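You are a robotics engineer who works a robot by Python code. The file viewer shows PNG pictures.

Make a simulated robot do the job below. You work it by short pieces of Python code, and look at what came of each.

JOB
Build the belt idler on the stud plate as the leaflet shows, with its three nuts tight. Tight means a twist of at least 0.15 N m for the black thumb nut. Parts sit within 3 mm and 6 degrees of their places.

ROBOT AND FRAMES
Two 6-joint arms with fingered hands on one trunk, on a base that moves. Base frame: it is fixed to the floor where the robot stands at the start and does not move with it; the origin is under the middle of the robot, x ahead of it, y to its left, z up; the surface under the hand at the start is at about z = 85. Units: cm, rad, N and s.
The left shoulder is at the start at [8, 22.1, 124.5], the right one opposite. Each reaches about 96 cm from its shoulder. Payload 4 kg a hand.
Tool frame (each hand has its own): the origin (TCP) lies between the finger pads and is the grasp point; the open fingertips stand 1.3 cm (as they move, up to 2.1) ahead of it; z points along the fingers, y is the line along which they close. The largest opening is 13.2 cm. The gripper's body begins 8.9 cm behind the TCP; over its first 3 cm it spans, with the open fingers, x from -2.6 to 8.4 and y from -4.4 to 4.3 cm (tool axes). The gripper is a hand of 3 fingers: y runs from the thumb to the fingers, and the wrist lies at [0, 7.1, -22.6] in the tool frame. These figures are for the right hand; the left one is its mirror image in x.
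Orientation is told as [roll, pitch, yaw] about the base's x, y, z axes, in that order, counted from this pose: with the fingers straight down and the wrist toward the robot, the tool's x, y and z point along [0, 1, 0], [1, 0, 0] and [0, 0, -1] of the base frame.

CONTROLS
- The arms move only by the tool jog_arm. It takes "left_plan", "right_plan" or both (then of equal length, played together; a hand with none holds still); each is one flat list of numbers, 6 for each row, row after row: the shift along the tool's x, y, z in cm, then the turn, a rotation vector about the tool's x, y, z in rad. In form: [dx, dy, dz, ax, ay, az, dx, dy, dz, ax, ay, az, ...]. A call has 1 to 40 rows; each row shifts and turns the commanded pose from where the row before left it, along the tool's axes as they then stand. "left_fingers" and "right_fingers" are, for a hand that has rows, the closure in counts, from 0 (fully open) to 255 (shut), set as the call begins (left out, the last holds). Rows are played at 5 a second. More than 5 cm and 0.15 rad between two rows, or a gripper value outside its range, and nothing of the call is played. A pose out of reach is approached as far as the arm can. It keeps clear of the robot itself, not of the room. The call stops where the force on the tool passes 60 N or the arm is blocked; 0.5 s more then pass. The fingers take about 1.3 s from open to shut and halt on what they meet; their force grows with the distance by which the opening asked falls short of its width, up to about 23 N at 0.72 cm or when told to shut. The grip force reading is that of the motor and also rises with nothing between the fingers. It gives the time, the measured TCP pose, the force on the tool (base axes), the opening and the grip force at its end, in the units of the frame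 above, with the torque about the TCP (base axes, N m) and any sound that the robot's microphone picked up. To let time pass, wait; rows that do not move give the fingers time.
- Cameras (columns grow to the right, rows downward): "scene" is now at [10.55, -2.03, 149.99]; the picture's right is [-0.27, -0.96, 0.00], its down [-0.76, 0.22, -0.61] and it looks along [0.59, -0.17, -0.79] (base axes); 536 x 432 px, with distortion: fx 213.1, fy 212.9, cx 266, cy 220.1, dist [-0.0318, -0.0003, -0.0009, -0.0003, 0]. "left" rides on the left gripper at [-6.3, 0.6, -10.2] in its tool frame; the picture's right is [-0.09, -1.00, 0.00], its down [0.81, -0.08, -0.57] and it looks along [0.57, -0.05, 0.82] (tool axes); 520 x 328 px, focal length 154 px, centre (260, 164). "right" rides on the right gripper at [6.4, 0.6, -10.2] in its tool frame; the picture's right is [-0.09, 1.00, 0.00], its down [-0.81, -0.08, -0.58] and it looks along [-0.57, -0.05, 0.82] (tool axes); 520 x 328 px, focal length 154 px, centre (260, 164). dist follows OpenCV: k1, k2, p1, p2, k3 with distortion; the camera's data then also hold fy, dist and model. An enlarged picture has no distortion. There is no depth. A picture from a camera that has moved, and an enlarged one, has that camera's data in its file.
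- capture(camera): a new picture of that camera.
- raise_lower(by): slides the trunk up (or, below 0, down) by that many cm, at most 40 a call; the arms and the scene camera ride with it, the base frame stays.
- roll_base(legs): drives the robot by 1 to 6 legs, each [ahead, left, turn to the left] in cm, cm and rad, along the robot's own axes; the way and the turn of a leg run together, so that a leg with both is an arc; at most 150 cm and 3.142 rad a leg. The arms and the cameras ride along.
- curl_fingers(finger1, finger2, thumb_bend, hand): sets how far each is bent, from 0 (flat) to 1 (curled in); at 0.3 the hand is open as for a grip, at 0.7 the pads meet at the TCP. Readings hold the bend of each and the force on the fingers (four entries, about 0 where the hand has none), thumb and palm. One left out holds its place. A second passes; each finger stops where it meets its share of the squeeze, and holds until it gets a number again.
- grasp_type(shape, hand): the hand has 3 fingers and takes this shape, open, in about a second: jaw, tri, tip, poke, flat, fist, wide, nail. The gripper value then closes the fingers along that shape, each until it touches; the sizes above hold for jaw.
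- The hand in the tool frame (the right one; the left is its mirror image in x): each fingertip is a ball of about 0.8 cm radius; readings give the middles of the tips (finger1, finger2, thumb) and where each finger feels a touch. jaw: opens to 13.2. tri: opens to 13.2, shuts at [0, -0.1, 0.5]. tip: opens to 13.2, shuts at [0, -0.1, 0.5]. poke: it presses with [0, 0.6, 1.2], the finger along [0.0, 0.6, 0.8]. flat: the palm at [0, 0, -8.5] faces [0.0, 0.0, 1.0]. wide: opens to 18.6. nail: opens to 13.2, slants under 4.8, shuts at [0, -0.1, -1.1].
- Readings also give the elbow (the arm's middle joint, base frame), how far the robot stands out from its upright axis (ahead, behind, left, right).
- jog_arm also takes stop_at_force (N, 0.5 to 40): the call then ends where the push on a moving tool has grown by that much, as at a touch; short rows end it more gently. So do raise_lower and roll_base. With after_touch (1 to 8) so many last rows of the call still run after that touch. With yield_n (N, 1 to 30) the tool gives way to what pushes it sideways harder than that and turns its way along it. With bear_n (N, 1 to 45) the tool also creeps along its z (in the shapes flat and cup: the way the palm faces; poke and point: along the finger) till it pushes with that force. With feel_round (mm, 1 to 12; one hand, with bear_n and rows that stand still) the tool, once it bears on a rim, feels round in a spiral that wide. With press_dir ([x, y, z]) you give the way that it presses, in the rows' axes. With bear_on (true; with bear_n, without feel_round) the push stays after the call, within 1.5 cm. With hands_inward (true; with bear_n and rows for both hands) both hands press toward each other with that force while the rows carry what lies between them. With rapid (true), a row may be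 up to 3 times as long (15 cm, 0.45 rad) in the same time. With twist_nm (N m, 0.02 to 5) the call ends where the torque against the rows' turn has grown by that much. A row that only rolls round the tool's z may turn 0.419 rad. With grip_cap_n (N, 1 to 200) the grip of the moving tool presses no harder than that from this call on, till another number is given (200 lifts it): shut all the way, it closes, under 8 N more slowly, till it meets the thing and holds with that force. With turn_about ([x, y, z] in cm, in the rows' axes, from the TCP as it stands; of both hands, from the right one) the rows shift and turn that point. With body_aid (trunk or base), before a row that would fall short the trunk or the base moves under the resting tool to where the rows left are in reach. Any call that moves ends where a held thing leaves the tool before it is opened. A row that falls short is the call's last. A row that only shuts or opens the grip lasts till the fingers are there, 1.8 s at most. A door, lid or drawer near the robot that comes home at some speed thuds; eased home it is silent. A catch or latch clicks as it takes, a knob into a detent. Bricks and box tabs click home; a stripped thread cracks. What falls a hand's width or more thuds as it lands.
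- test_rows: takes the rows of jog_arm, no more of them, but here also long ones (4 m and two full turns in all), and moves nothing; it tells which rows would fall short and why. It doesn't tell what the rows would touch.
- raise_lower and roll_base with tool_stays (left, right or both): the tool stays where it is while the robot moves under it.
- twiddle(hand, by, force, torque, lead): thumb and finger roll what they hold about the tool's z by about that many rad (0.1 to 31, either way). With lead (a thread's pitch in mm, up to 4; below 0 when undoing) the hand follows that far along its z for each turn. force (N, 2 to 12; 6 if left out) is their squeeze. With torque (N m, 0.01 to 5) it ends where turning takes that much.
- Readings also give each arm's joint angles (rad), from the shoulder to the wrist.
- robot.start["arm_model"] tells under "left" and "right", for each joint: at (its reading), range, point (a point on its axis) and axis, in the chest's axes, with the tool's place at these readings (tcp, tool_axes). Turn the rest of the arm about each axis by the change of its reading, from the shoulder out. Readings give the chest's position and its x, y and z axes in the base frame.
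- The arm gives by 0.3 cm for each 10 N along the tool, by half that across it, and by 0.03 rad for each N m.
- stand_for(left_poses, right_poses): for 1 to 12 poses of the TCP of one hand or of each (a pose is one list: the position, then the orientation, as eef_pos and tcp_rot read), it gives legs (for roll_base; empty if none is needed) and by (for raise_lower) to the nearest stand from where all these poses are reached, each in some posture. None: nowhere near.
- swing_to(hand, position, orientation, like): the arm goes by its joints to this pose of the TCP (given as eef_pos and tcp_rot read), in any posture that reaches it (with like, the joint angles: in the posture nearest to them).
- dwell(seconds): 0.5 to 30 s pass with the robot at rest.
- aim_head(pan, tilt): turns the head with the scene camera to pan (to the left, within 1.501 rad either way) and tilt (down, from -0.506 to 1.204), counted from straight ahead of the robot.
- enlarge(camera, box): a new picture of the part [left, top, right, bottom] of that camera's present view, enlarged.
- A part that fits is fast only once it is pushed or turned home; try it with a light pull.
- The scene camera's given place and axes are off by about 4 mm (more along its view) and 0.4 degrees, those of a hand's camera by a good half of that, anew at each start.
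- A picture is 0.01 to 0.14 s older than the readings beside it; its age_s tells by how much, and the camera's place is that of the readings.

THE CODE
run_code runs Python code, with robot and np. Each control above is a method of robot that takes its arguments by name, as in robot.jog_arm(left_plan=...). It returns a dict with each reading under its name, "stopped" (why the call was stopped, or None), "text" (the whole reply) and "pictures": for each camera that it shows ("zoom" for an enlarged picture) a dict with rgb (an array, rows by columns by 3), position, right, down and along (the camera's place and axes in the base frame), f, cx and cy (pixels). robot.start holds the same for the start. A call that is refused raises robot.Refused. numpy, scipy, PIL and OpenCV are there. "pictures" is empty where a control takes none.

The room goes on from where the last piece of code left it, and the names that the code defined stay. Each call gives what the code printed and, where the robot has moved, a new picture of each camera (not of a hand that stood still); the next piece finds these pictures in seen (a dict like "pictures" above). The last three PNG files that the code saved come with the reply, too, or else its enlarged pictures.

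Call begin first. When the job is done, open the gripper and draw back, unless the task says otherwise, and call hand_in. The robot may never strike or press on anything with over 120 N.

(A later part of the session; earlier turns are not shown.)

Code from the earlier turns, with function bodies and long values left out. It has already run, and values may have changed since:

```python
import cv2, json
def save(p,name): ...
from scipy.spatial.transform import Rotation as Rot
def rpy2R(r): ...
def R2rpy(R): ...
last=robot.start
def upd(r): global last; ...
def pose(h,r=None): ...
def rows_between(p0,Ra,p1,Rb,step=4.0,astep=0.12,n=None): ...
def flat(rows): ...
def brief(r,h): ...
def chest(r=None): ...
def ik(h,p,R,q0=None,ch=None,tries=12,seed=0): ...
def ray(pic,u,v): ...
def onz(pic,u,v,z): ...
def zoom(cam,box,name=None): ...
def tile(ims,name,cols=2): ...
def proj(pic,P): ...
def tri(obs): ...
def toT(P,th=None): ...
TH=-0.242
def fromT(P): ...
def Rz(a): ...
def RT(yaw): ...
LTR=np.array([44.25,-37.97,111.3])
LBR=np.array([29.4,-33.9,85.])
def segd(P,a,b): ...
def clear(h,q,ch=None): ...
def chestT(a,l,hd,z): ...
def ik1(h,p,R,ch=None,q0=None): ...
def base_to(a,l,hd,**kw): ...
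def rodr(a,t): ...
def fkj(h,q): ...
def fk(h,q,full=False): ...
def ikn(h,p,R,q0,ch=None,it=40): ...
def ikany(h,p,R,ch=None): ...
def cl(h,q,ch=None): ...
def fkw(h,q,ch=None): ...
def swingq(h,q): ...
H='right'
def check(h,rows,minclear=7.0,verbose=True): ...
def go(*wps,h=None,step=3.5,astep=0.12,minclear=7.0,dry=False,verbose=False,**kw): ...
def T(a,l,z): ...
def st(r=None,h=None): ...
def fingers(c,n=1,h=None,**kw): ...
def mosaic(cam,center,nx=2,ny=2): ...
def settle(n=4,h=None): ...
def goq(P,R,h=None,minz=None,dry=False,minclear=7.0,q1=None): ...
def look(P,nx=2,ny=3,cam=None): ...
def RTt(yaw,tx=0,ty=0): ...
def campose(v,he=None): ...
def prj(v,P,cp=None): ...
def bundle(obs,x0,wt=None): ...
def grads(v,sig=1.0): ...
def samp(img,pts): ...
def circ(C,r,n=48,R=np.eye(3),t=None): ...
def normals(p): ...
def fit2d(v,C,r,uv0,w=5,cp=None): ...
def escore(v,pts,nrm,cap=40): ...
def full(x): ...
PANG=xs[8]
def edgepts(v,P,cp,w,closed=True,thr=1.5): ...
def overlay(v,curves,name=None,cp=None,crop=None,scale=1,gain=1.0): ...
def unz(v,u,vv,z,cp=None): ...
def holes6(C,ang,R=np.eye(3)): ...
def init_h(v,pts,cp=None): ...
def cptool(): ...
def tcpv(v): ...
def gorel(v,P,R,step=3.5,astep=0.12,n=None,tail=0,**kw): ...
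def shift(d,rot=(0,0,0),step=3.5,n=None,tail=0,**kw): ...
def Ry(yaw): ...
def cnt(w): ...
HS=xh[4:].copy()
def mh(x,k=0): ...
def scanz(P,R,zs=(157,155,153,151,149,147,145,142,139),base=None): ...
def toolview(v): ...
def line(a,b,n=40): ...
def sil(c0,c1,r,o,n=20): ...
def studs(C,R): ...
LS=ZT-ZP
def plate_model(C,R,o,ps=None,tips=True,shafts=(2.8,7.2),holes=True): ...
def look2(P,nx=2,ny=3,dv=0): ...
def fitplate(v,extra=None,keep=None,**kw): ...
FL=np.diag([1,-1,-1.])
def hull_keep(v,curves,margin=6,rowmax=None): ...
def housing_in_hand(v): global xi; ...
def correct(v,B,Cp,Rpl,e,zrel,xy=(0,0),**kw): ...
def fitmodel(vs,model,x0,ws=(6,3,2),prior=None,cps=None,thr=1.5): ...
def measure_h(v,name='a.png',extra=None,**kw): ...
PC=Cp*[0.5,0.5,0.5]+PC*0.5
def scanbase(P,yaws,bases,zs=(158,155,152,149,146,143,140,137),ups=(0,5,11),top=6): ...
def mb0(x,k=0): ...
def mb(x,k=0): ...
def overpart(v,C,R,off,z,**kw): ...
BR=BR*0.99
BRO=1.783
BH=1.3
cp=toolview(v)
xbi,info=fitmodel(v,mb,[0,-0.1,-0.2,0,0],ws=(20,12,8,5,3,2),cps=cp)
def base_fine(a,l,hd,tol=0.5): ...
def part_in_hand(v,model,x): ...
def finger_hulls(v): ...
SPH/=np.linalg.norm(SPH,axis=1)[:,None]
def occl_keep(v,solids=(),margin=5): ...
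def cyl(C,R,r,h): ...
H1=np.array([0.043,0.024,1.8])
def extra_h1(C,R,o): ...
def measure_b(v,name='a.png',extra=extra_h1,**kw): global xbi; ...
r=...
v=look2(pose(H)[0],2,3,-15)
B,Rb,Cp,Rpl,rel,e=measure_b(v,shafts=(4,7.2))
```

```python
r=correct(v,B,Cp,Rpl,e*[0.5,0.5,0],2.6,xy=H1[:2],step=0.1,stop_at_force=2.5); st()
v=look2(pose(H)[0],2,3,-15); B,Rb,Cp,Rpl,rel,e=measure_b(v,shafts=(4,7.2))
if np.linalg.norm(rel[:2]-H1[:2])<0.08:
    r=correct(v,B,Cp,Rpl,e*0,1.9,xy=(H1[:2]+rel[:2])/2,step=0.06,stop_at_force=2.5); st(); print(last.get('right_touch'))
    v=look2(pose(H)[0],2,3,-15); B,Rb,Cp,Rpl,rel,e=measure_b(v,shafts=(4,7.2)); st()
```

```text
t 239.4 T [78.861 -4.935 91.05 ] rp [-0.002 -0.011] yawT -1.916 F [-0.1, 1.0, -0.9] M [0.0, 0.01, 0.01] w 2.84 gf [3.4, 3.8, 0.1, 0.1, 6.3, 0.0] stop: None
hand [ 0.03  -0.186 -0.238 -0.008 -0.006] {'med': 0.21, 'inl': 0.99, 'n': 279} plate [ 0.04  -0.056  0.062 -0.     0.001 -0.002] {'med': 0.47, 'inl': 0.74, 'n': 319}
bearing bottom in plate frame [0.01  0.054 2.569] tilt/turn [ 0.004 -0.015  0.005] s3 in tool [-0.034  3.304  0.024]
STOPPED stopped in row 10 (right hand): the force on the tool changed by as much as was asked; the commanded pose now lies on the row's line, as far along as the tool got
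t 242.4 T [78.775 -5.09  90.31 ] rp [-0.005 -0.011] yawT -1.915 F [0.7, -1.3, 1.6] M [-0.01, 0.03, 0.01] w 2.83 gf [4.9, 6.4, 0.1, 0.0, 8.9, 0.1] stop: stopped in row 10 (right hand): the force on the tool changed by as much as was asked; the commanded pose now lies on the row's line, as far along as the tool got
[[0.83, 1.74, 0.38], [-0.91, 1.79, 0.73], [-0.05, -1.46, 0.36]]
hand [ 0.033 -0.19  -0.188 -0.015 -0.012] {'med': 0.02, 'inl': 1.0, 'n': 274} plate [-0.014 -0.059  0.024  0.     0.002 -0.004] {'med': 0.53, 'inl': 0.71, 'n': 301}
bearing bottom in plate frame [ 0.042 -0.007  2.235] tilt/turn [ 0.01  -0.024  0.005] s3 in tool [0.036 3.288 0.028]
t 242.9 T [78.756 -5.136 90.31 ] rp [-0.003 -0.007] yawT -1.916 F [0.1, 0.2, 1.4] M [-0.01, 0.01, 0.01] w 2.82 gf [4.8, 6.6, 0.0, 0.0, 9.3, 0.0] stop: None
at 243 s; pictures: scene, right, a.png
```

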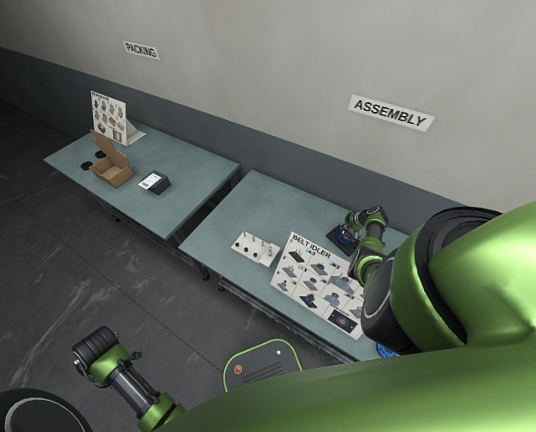

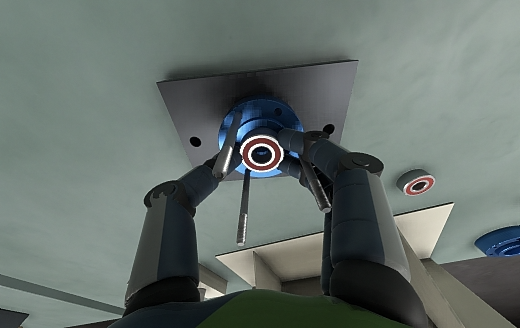

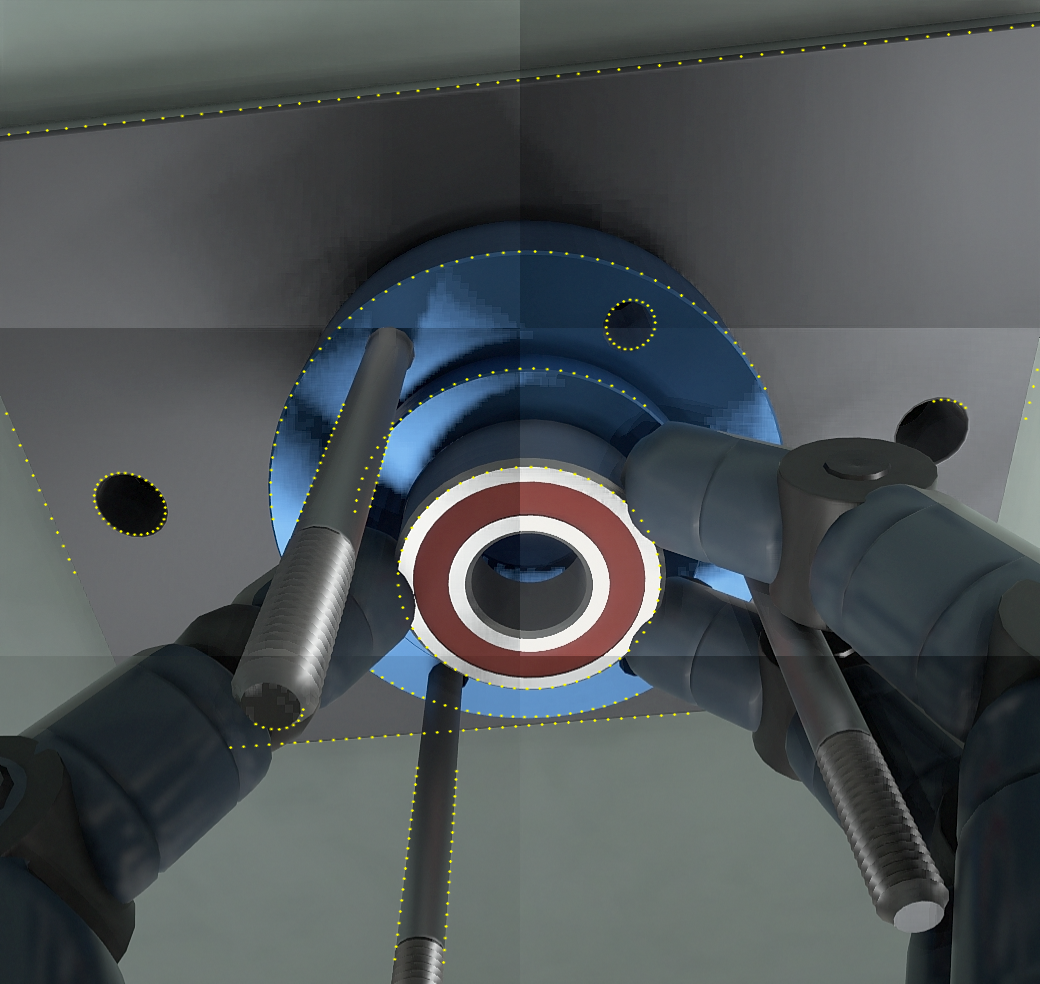

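```python
r=fingers(cnt(4.4)); st(); print(r['text'][-200:])
def seated(v,model,z0,extra=extra_h1,name='a.png',ws=(20,12,8,5,3,2),solids=(),**kw):
    Cp,Rpl,mod,x,info2=fitplate(v,keep=occl_keep(v,solids),extra=extra,**kw)
    xx,info=fitmodel(v,model,np.r_[Cp+Rpl@[H1[0],H1[1],z0],0,0],ws=ws)
    print('plate',x,info2,'part top in plate frame',Rpl.T@(xx[:3]-Cp),'tilt',xx[3:],info)
    overlay(v,mod+model(xx),name,gain=1.3); return Cp,Rpl,xx
v=look2(pose(H)[0],2,3,-15); Cp,Rpl,xx=seated(v,mb,2.5,shafts=(4,7.2))
```

```text
t 244.3 T [78.846 -5.083 90.47 ] rp [-0.001 -0.007] yawT -1.916 F [-0.3, 0.1, 0.1] M [-0.01, -0.01, 0.01] w 4.34 gf [0.1, 0.1, 0.0, 0.1, 0.0, 0.0] stop: None
.657]
stands out: [55.4, 29.0, 44.6, 69.7]
chest position: [0.17, -5.33, 157.63]
chest axes: [[0.7916, 0.6111, -0.0014], [-0.611, 0.7916, 0.001], [0.0017, 0.0001, 1.0]]
head pan, tilt: [-0.351, 0.951]
plate [-0.044 -0.03  -0.009 -0.001  0.    -0.   ] {'med': 0.28, 'inl': 0.87, 'n': 460} part top in plate frame [ 0.041 -0.015  2.519] tilt [0.    0.002] {'med': 0.01, 'inl': 1.0, 'n': 288}
at 245 s; pictures: scene, right, a.png
```

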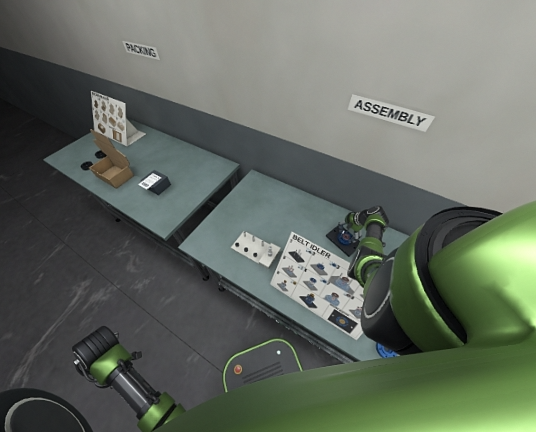

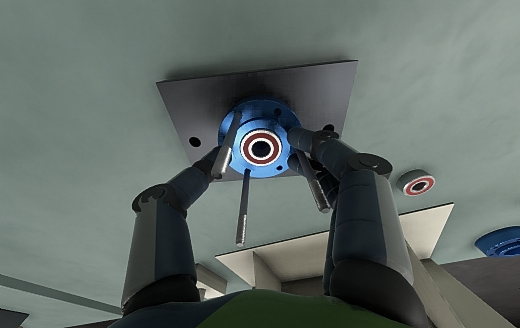

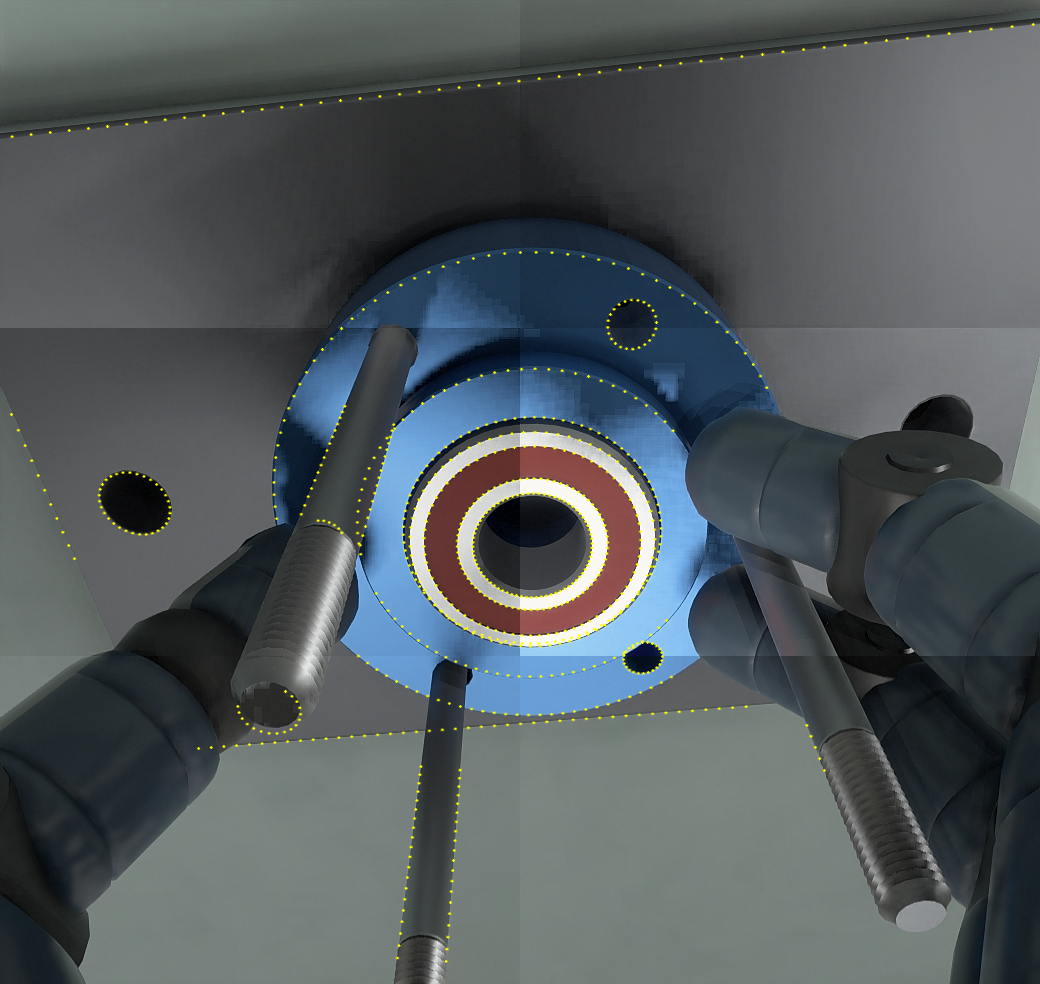

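```python
r=fingers(cnt(8.0)); r=shift([0,0,11],step=1.0,stop_at_force=6); st()
go((T(79,-5,106),None),right_fingers=0)
r=base_to(0.5,40,0.9)
go((T(70,38,108),RT(-1.57)),(T(58,34,106),RT(-1.57)),verbose=True); st()
vt=look2(T(52,31,88),3,3); save(vt,'a.png')
```

```text
t 250.4 T [ 78.778  -5.059 101.41 ] rp [-0.001 -0.007] yawT -1.916 F [-0.5, -0.1, 0.5] M [-0.02, 0.03, 0.0] w 7.87 gf [0.0, 0.0, 0.1, 0.0, 0.0, 0.0] stop: None
base [ 1.134 40.265] 0.902 None
check True {'up': 25.2, 'fore': 19.2, 'hand': 18.5, 'fing': 18.5, 'cam': 19.7} q [ 1.069 -0.05   0.     1.981  0.749 -1.95   1.686]
t 257.2 T [ 58.015  34.241 105.81 ] rp [-0.003 -0.002] yawT -1.570 F [0.1, -0.1, -1.4] M [0.03, 0.04, 0.01] w 13.08 gf [0.0, 0.1, 0.1, 0.0, 0.0, 0.0] stop: None
at 258 s; pictures: scene, right, left, a.png
```

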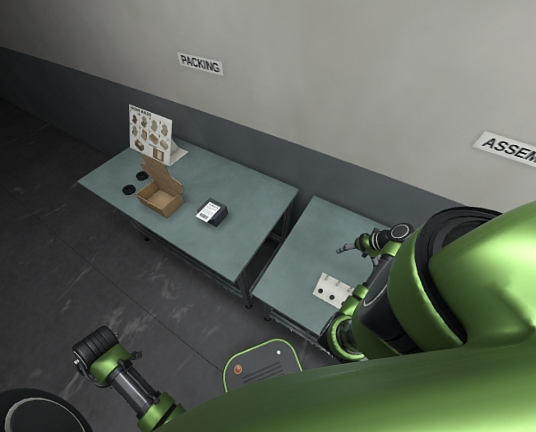

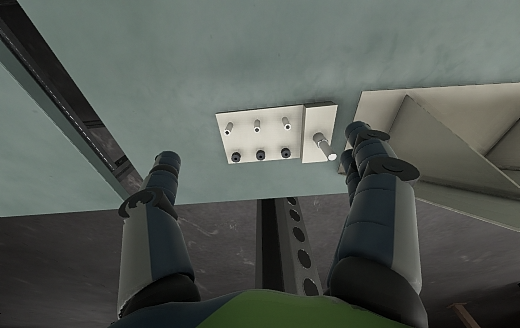

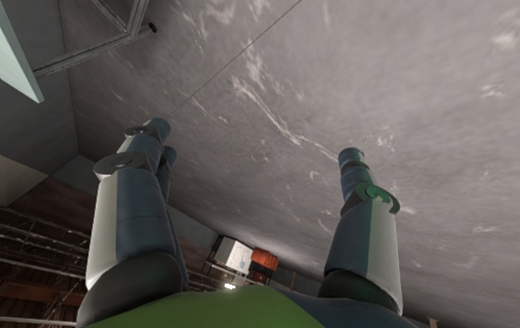

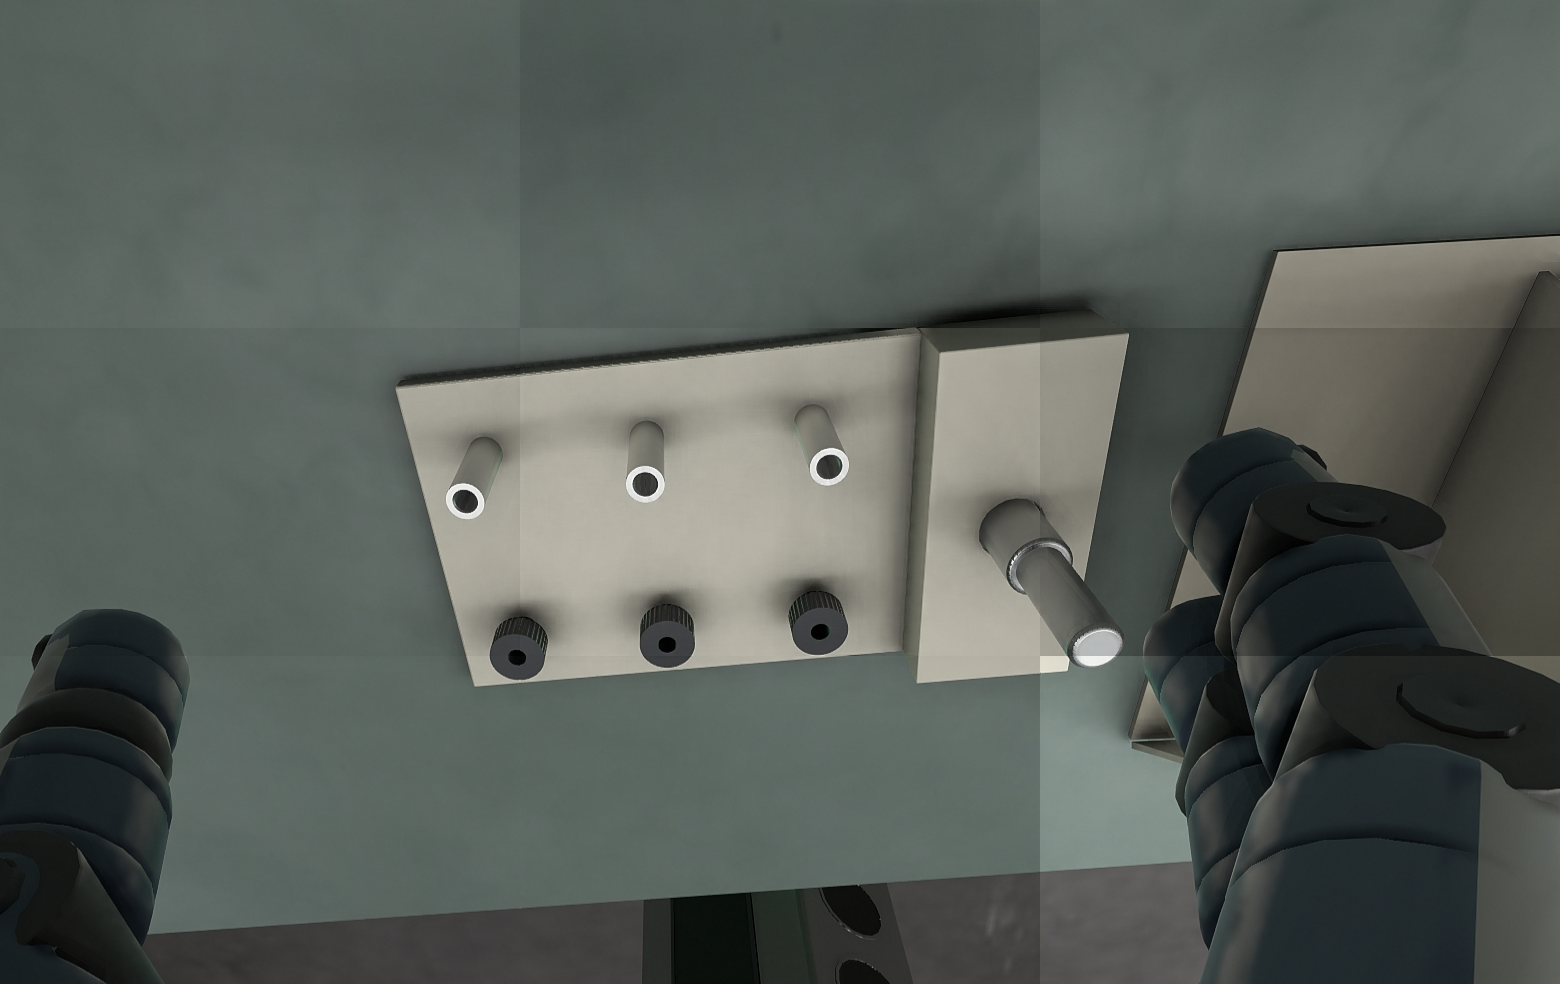

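```python
vts=[vt]
go((T(58,44,102),RT(-1.57)),verbose=True); vts.append(look2(T(50,31,88),3,3))
go((T(51,37,99),RT(-1.57)),verbose=True); vts.append(look2(T(50,31,88),3,3))
save(vts[1],'a.png'); save(vts[2],'b.png')
```

```text
check True {'up': 34.1, 'fore': 20.5, 'hand': 21.0, 'fing': 22.1, 'cam': 22.7} q [ 0.785 -0.074  0.     1.89   0.697 -1.685  1.817]
check True {'up': 36.4, 'fore': 17.6, 'hand': 17.5, 'fing': 20.9, 'cam': 21.1} q [ 1.006 -0.271  0.     1.984  0.706 -1.747  1.583]
at 262 s; pictures: scene, right, a.png, b.png
```

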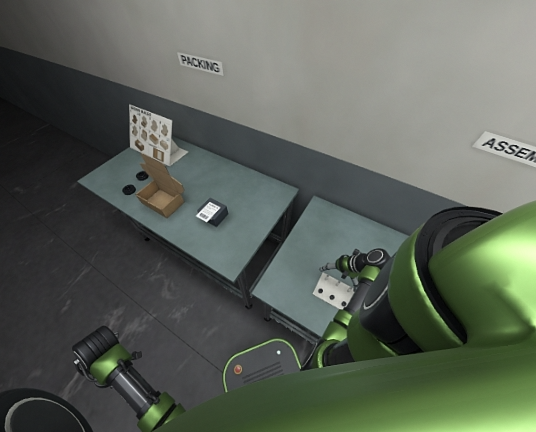

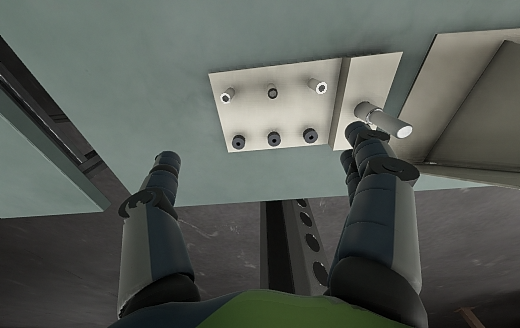

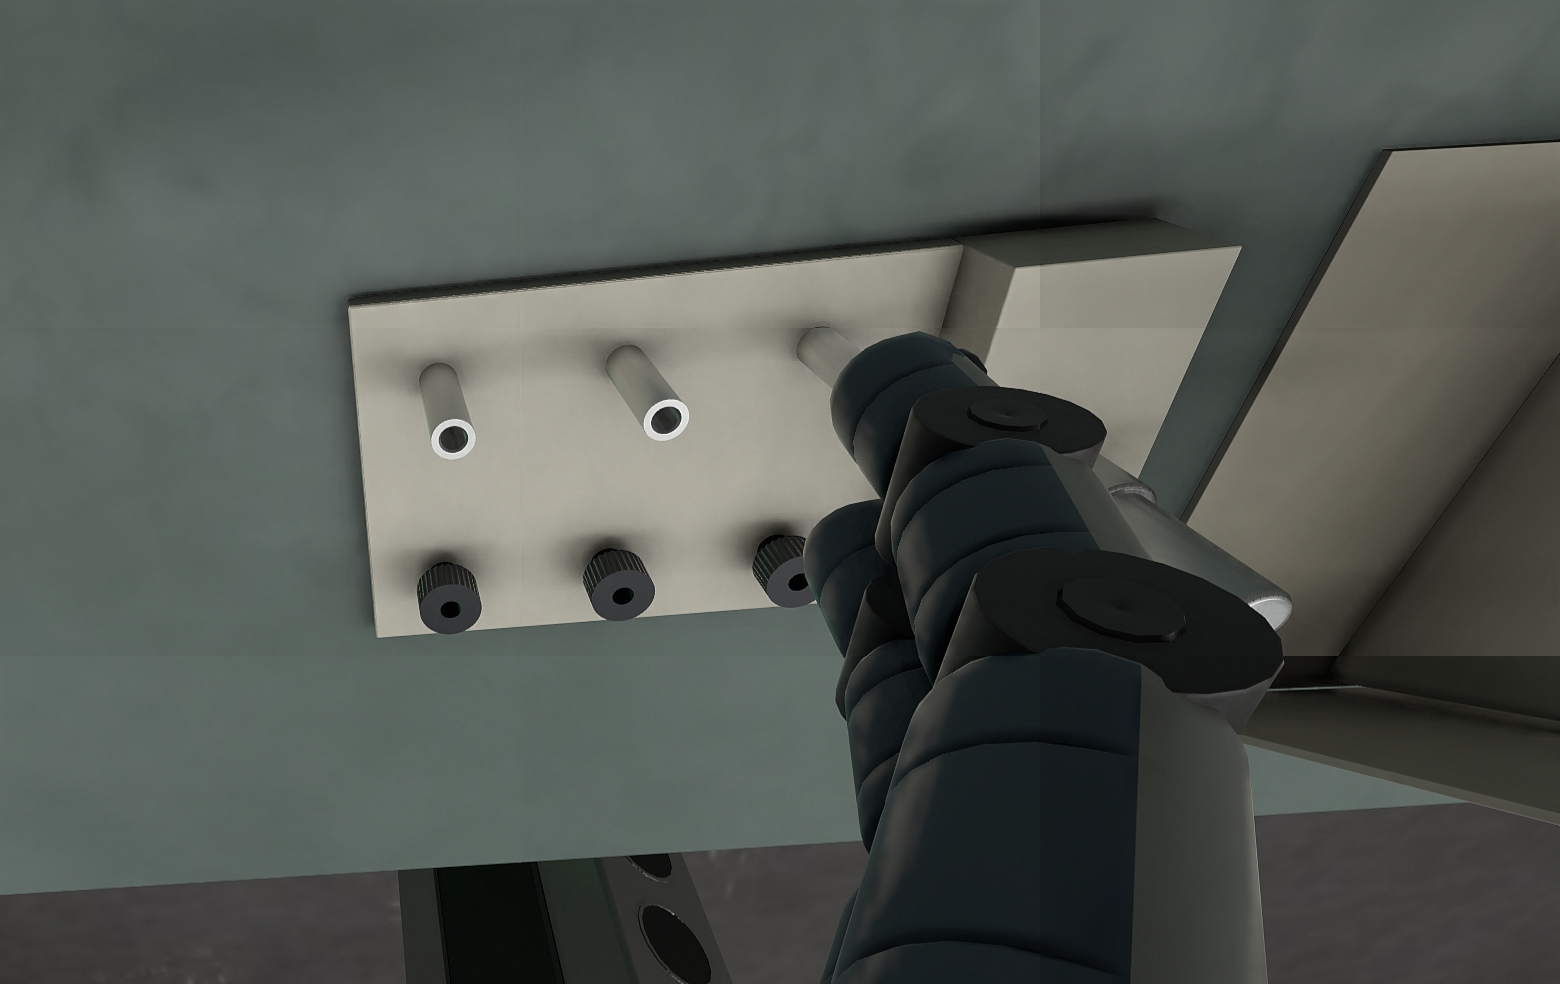

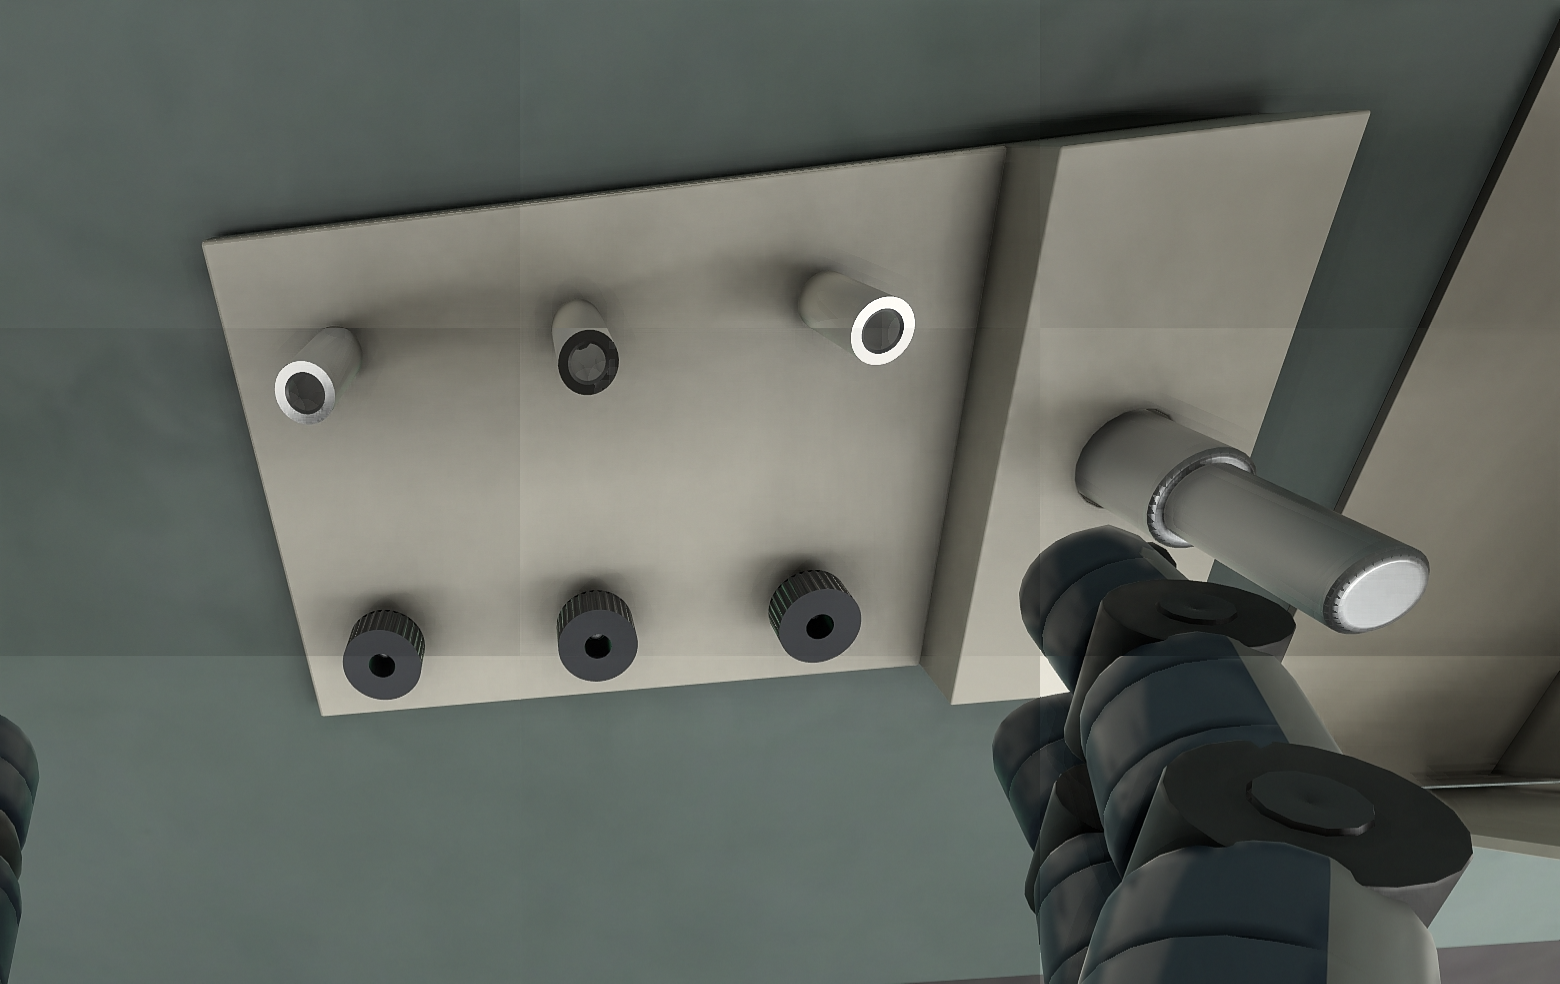

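```python
def tri2(obs):
    A=np.zeros((3,3)); b=np.zeros(3); rays=[]
    for v_,(u,w_) in obs:
        o,Rc=campose(v_); d=Rc@[(u-v_['cx'])/v_['f'],(w_-v_['cy'])/v_['f'],1]; d/=np.linalg.norm(d)
        M=np.eye(3)-np.outer(d,d); A+=M; b+=M@o; rays.append((o,M))
    P=np.linalg.solve(A,b); return P,[round(float(np.linalg.norm(M@(P-o))),3) for o,M in rays]
TR={}
for n,o in dict(sp1=[(465,501),(453,439),(305,392)],sp2=[(645,484),(666,420),(588,362)],sp3=[(829,466),None,(883,330)],n1=[(517,657),(450,609),(382,665)],n2=[(667,644),(623,596),(597,646)],n3=[(819,631),(798,582),(820,626)],sh=[(1097,645),None,(1381,593)],c1=[(397,387),(349,307),(203,243)],c2=[(475,686),(377,637),(322,716)],b1=[(940,352),(1016,267),(1062,147)],b2=[(1128,334),(1241,246),(1369,112)],b3=[(918,683),None,(952,705)],lf=[(1277,252),(1391,150),None]).items():
    P,e_=tri2([(v_,p_) for v_,p_ in zip(vts,o) if p_ is not None]); TR[n]=P; print(n,toT(P),e_)
v=vts[2]
for n,r0 in (('sp3',[0.5,0.32]),('sp1',[0.5,0.32]),('n3',[0.95,0.28]),('sh',[0.6])):
    x,info=fitmodel(v,lambda x,k=0:[(circ([x[0],x[1],TR[n][2]],r_,60),True) for r_ in x[2:]],np.r_[TR[n][:2],r0],ws=(8,5,3,2)); print(n,x,info)
S=TR['sh']; Z=np.array([0,0,1.])
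o1=overlay(v,[circ(S,0.6,40),circ(S-0.15*Z,0.76,40),circ(S-4.9*Z,0.76,40),circ(S-5.0*Z,0.97,40),circ([S[0],S[1],TR['b1'][2]],0.97,40)],crop=40,scale=2)
N=TR['n3']; o2=overlay(v,[circ(N,0.97,40),circ(N-1.2*Z,0.97,40)],crop=40,scale=3,gain=1.6)
tile([o1,o2],'a.png')
```

```text
sp1 [53.435 40.67  89.744] [0.027, 0.018, 0.01]
sp2 [53.455 35.178 89.753] [0.027, 0.024, 0.01]
sp3 [53.475 29.683 89.758] [0.013, 0.013]
n1 [46.406 40.65  87.725] [0.025, 0.022, 0.01]
n2 [46.467 35.156 87.797] [0.02, 0.019, 0.026]
n3 [46.464 29.668 87.752] [0.019, 0.016, 0.005]
sh [49.998 23.333 95.184] [0.003, 0.003]
c1 [55.831 43.136 85.601] [0.022, 0.012, 0.017]
c2 [43.917 43.083 85.718] [0.024, 0.027, 0.026]
b1 [55.942 26.126 87.834] [0.03, 0.04, 0.017]
b2 [55.936 20.66  87.811] [0.039, 0.045, 0.029]
b3 [43.825 26.003 87.748] [0.024, 0.024]
lf [57.169 15.273 85.047] [0.053, 0.053]
sp3 [59.031 16.027  0.383  0.383] {'med': 0.22, 'inl': 1.0, 'n': 120}
sp1 [61.619 26.689  0.384  0.384] {'med': 0.04, 'inl': 1.0, 'n': 120}
n3 [52.22  17.673  1.     0.33 ] {'med': 0.05, 'inl': 0.97, 'n': 120}
sh [54.098 10.679  0.6  ] {'med': 0.31, 'inl': 0.88, 'n': 60}
at 262 s; pictures: a.png
```

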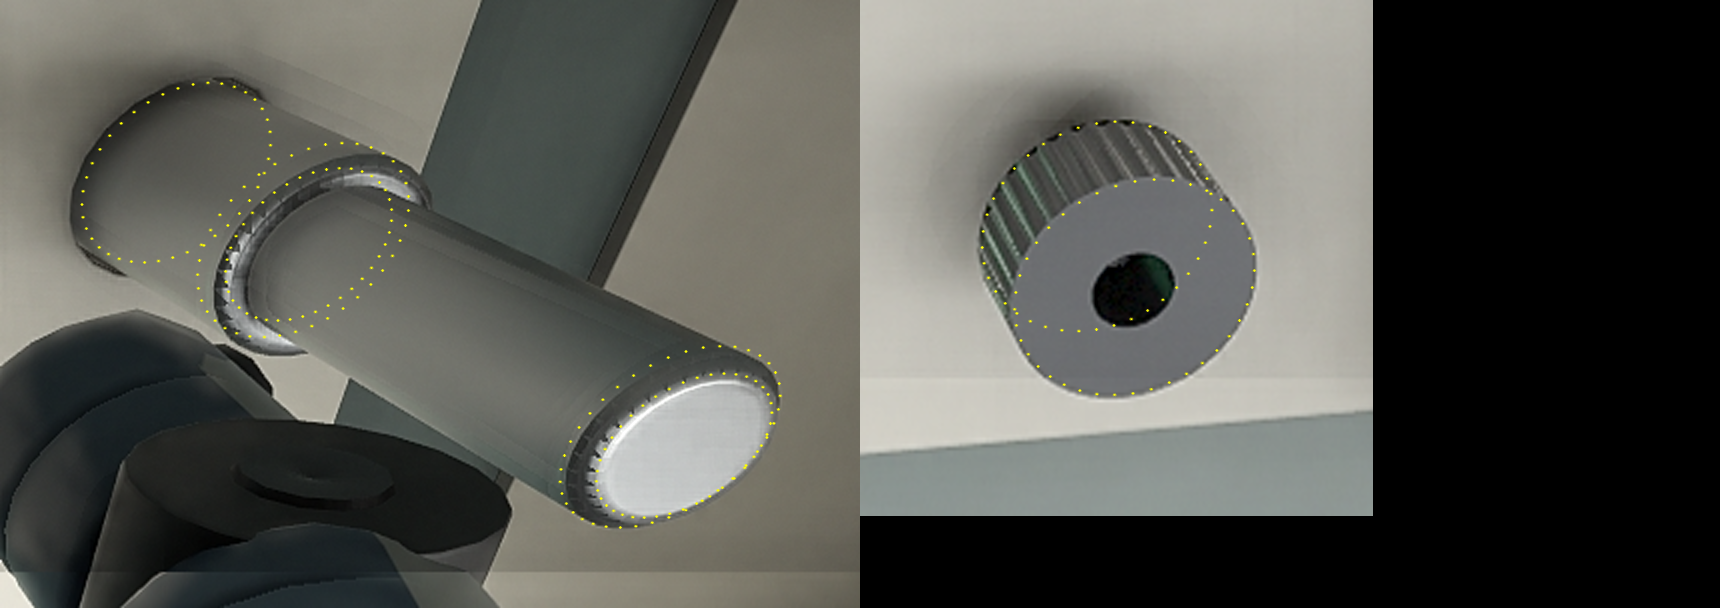

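```python
LTL=fromT([54.1,15.5,111.3]); LBL=fromT([38.3,16.3,85.]); 
LP=np.array([(LTL*(1-s)+LTR*s)*t+(LBL*(1-s)+LBR*s)*(1-t) for s in np.linspace(0,1,43) for t in np.linspace(0,1,21)])
go((T(58,38,106),RT(-1.57)),right_fingers=cnt(4.5))
scanbase(T(50,23.3,93.5),[1.3],[(a,l,0.9) for a in (1,-10,-20) for l in (40,50)],ups=(0,5,10),zs=(158,),top=6)
r=base_to(-12,42,0.9)
goq(T(54,36,106),RT(1.3),minz=99); st()
go((T(50,27,100),RT(1.3)),(T(50,23.33,98.5),RT(1.3)),step=1.5,verbose=True,stop_at_force=6); st()
v=look2(TR['sh']-[0,0,3],2,3); save(v,'a.png')
```

```text
(6.6, (1, 40, 0.9), 1.3, 158, array([ 0.98 , -0.242,  0.   ,  1.788, -0.689, -1.674, -1.408]))
(6.6, (1, 50, 0.9), 1.3, 158, array([ 1.305, -0.178,  0.   ,  1.732, -0.696, -1.471, -1.663]))
(6.6, (-10, 40, 0.9), 1.3, 158, array([ 0.958,  0.05 ,  0.   ,  1.493, -0.686, -1.686, -1.39 ]))
(6.6, (-10, 50, 0.9), 1.3, 158, array([ 1.201,  0.1  ,  0.   ,  1.434, -0.7  , -1.524, -1.57 ]))
(6.6, (-20, 40, 0.9), 1.3, 158, array([ 0.946,  0.346,  0.   ,  1.1  , -0.68 , -1.618, -1.319]))
(6.6, (-20, 50, 0.9), 1.3, 158, array([ 1.143,  0.395,  0.   ,  1.026, -0.703, -1.475, -1.453]))
base [-11.931  42.159] 0.901 None
Traceback (most recent call last):
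  File "code55", line 7, in <module>
    goq(T(54,36,106),RT(1.3),minz=99); st()
    ~~~^^^^^^^^^^^^^^^^^^^^^^^^^^^^^^
  File "code18", line 29, in goq
    if q1 is None: raise RuntimeError('no IK')
                   ^^^^^^^^^^^^^^^^^^^^^^^^^^^
RuntimeError: no IK
at 265 s; pictures: scene, right, left
```

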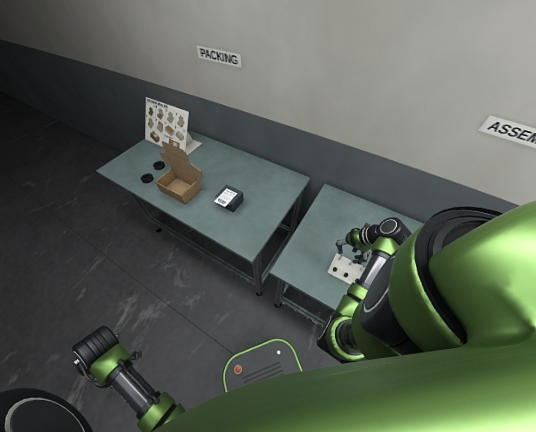

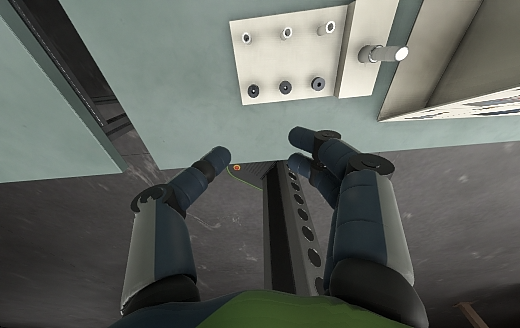

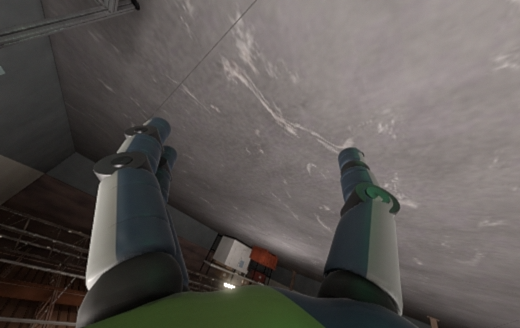

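```python
go((T(60,38,104),RT(-1.57)))
goq(T(60,38,103),RT(1.45),minz=98); st()
go((T(50,28,100),RT(1.35)),(T(50,23.33,98.5),RT(1.35)),step=1.5,verbose=True,stop_at_force=6); st()
v=look2(TR['sh']-[0,0,3],2,3); save(v,'a.png')
```

```text
goq rows 45 min tip z 97.7
Traceback (most recent call last):
  File "code56", line 3, in <module>
    goq(T(60,38,103),RT(1.45),minz=98); st()
    ~~~^^^^^^^^^^^^^^^^^^^^^^^^^^^^^^^
  File "code18", line 38, in goq
    if minz and min(zs)<minz: raise RuntimeError('too low')
                              ^^^^^^^^^^^^^^^^^^^^^^^^^^^^^
RuntimeError: too low
at 267 s; pictures: scene, right
```

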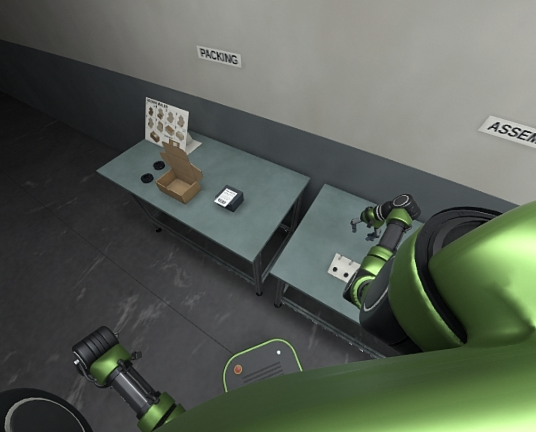

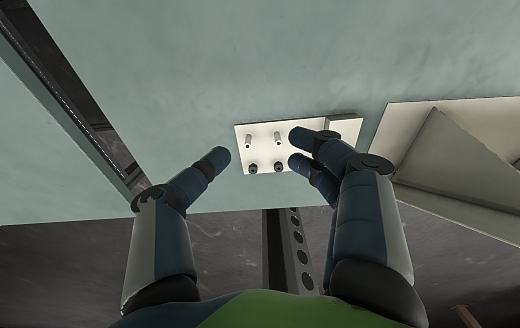

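```python
goq(T(60,38,103),RT(1.45),minz=97); st()
go((T(50,28,100),RT(1.35)),(T(50,23.33,98.5),RT(1.35)),step=1.5,verbose=True,stop_at_force=6); st()
v=look2(TR['sh']-[0,0,3],2,3); save(v,'a.png')
```

```text
goq rows 45 min tip z 97.7
check True {'up': 35.4, 'fore': 21.1, 'hand': 21.6, 'fing': 22.9, 'cam': 23.2} q [ 0.702  0.38   0.     1.34  -0.699 -1.89  -1.419]
t 276.9 T [ 59.979  38.094 103.25 ] rp [-0.005  0.   ] yawT 1.443 F [0.0, 0.0, 0.0] M [-0.03, -0.02, 0.03] w 4.54 gf [0.0, 0.1, 0.0, 0.1, 0.0, 0.0] stop: None
check True {'up': 37.6, 'fore': 17.9, 'hand': 8.0, 'fing': 7.6, 'cam': 8.4} q [ 1.01   0.092  0.     1.599 -0.705 -1.735 -1.562]
t 285.2 T [50.128 23.044 98.65 ] rp [0.003 0.002] yawT 1.358 F [0.6, -0.6, 0.6] M [-0.02, 0.0, -0.01] w 4.54 gf [0.1, 0.0, 0.1, 0.1, 0.0, 0.0] stop: None
at 286 s; pictures: scene, right, a.png
```

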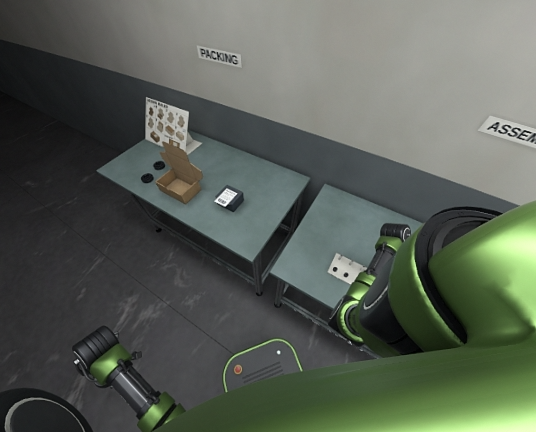

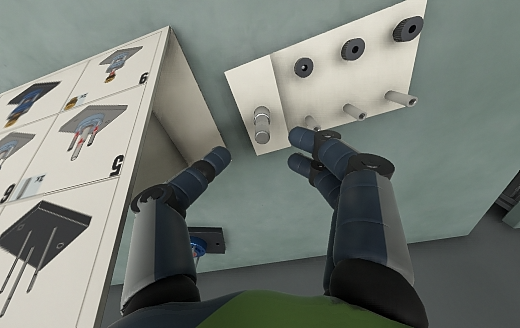

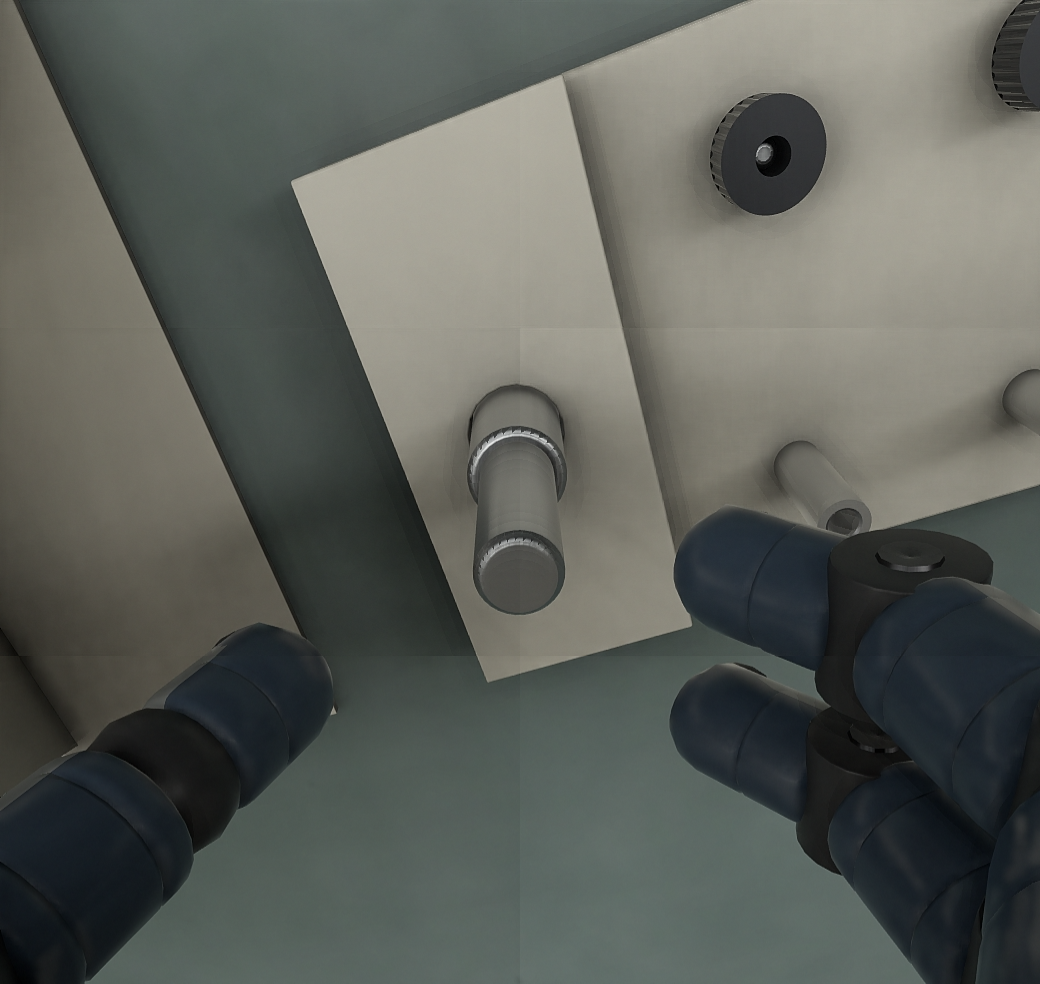

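```python
SH=np.array([0.75,0.97,4.7,0.62])
def arc(C,r,R,o,front=True,half=1.2,n=30):
    d=R.T@(o-np.asarray(C)); a=np.arctan2(d[1],d[0])+(0 if front else np.pi)
    return (circ(C,r,R=R,t=a+np.linspace(-half,half,n)),False)
def shaft_model(C,R,o,sh=None,top=(0.4,4.2),mid=(0.3,2.4)):
    r1,r2,L1,rt=SH if sh is None else sh; Z=R[:,2]; C=np.asarray(C)
    out=sil(C-Z*top[0],C-Z*top[1],r1,o,30)+sil(C-Z*(L1+mid[0]),C-Z*(L1+mid[1]),r2,o,30)
    out+=[arc(C-Z*0.13,r1,R,o,False,1.4),arc(C-Z*0.13,r1,R,o,True,1.3),arc(C-Z*(L1+0.08),r2,R,o,True,1.3)]
    return out
def Rt_(x): return Rot.from_rotvec([x[0],x[1],0]).as_matrix()
vv=[vts[0],vts[2],v]; oo=[campose(a)[0] for a in vv]
x,info=fitmodel(vv,lambda x,k:shaft_model(x[:3]+x[8+3*k:11+3*k],Rt_(x[3:5]),oo[k],np.r_[x[5:8],0.6]),np.r_[TR['sh'],0,0,SH[:3],np.zeros(9)],ws=(10,6,4,2),prior=(np.r_[TR['sh'],0,0,SH[:3],np.zeros(9)],np.r_[1,1,1,.1,.1,1,1,1,np.ones(9)*0.02])); print(x,info)
SH[:3]=x[5:8]; xsh=x
tile([overlay(a,shaft_model(x[:3]+x[8+3*k:11+3*k],Rt_(x[3:5]),oo[k]),crop=25,scale=2) for k,a in enumerate(vv)],'a.png',3)
Cs=x[:3]+x[14:17]
overpart(v,Cs,RT(1.35),(0.03,0.3),Cs[2]-0.9,step=0.6,stop_at_force=4); st()
v=look2(Cs-[0,0,3],2,2); o=campose(v)[0]
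x2,info=fitmodel(v,lambda x,k:shaft_model(x[:3],Rt_(x[3:5]),o),np.r_[Cs,xsh[3:5]],ws=(14,8,5,3,2),prior=(np.r_[Cs,xsh[3:5]],np.array([1,1,.05,.005,.005]))); p,R=tcpv(v); print(x2,info,R.T@(x2[:3]-p))
overlay(v,shaft_model(x2[:3],Rt_(x2[3:5]),o),'b.png')
```

```text
[54.233 10.707 95.343  0.002  0.001  0.731  0.986  4.493 -0.03   0.024  0.013 -0.011  0.088 -0.004  0.042 -0.112 -0.009] {'med': 0.26, 'inl': 0.92, 'n': 594}
t 287.9 T [50.001 23.435 94.68 ] rp [-0.002 -0.003] yawT 1.348 F [0.1, -0.3, -0.3] M [0.0, 0.02, -0.02] w 4.54 gf [0.0, 0.0, 0.0, 0.1, 0.1, 0.1] stop: None
[54.225 10.553 95.25  -0.005 -0.019] {'med': 0.54, 'inl': 0.77, 'n': 186} [-0.093  0.12  -0.702]
at 288 s; pictures: scene, right, b.png
```

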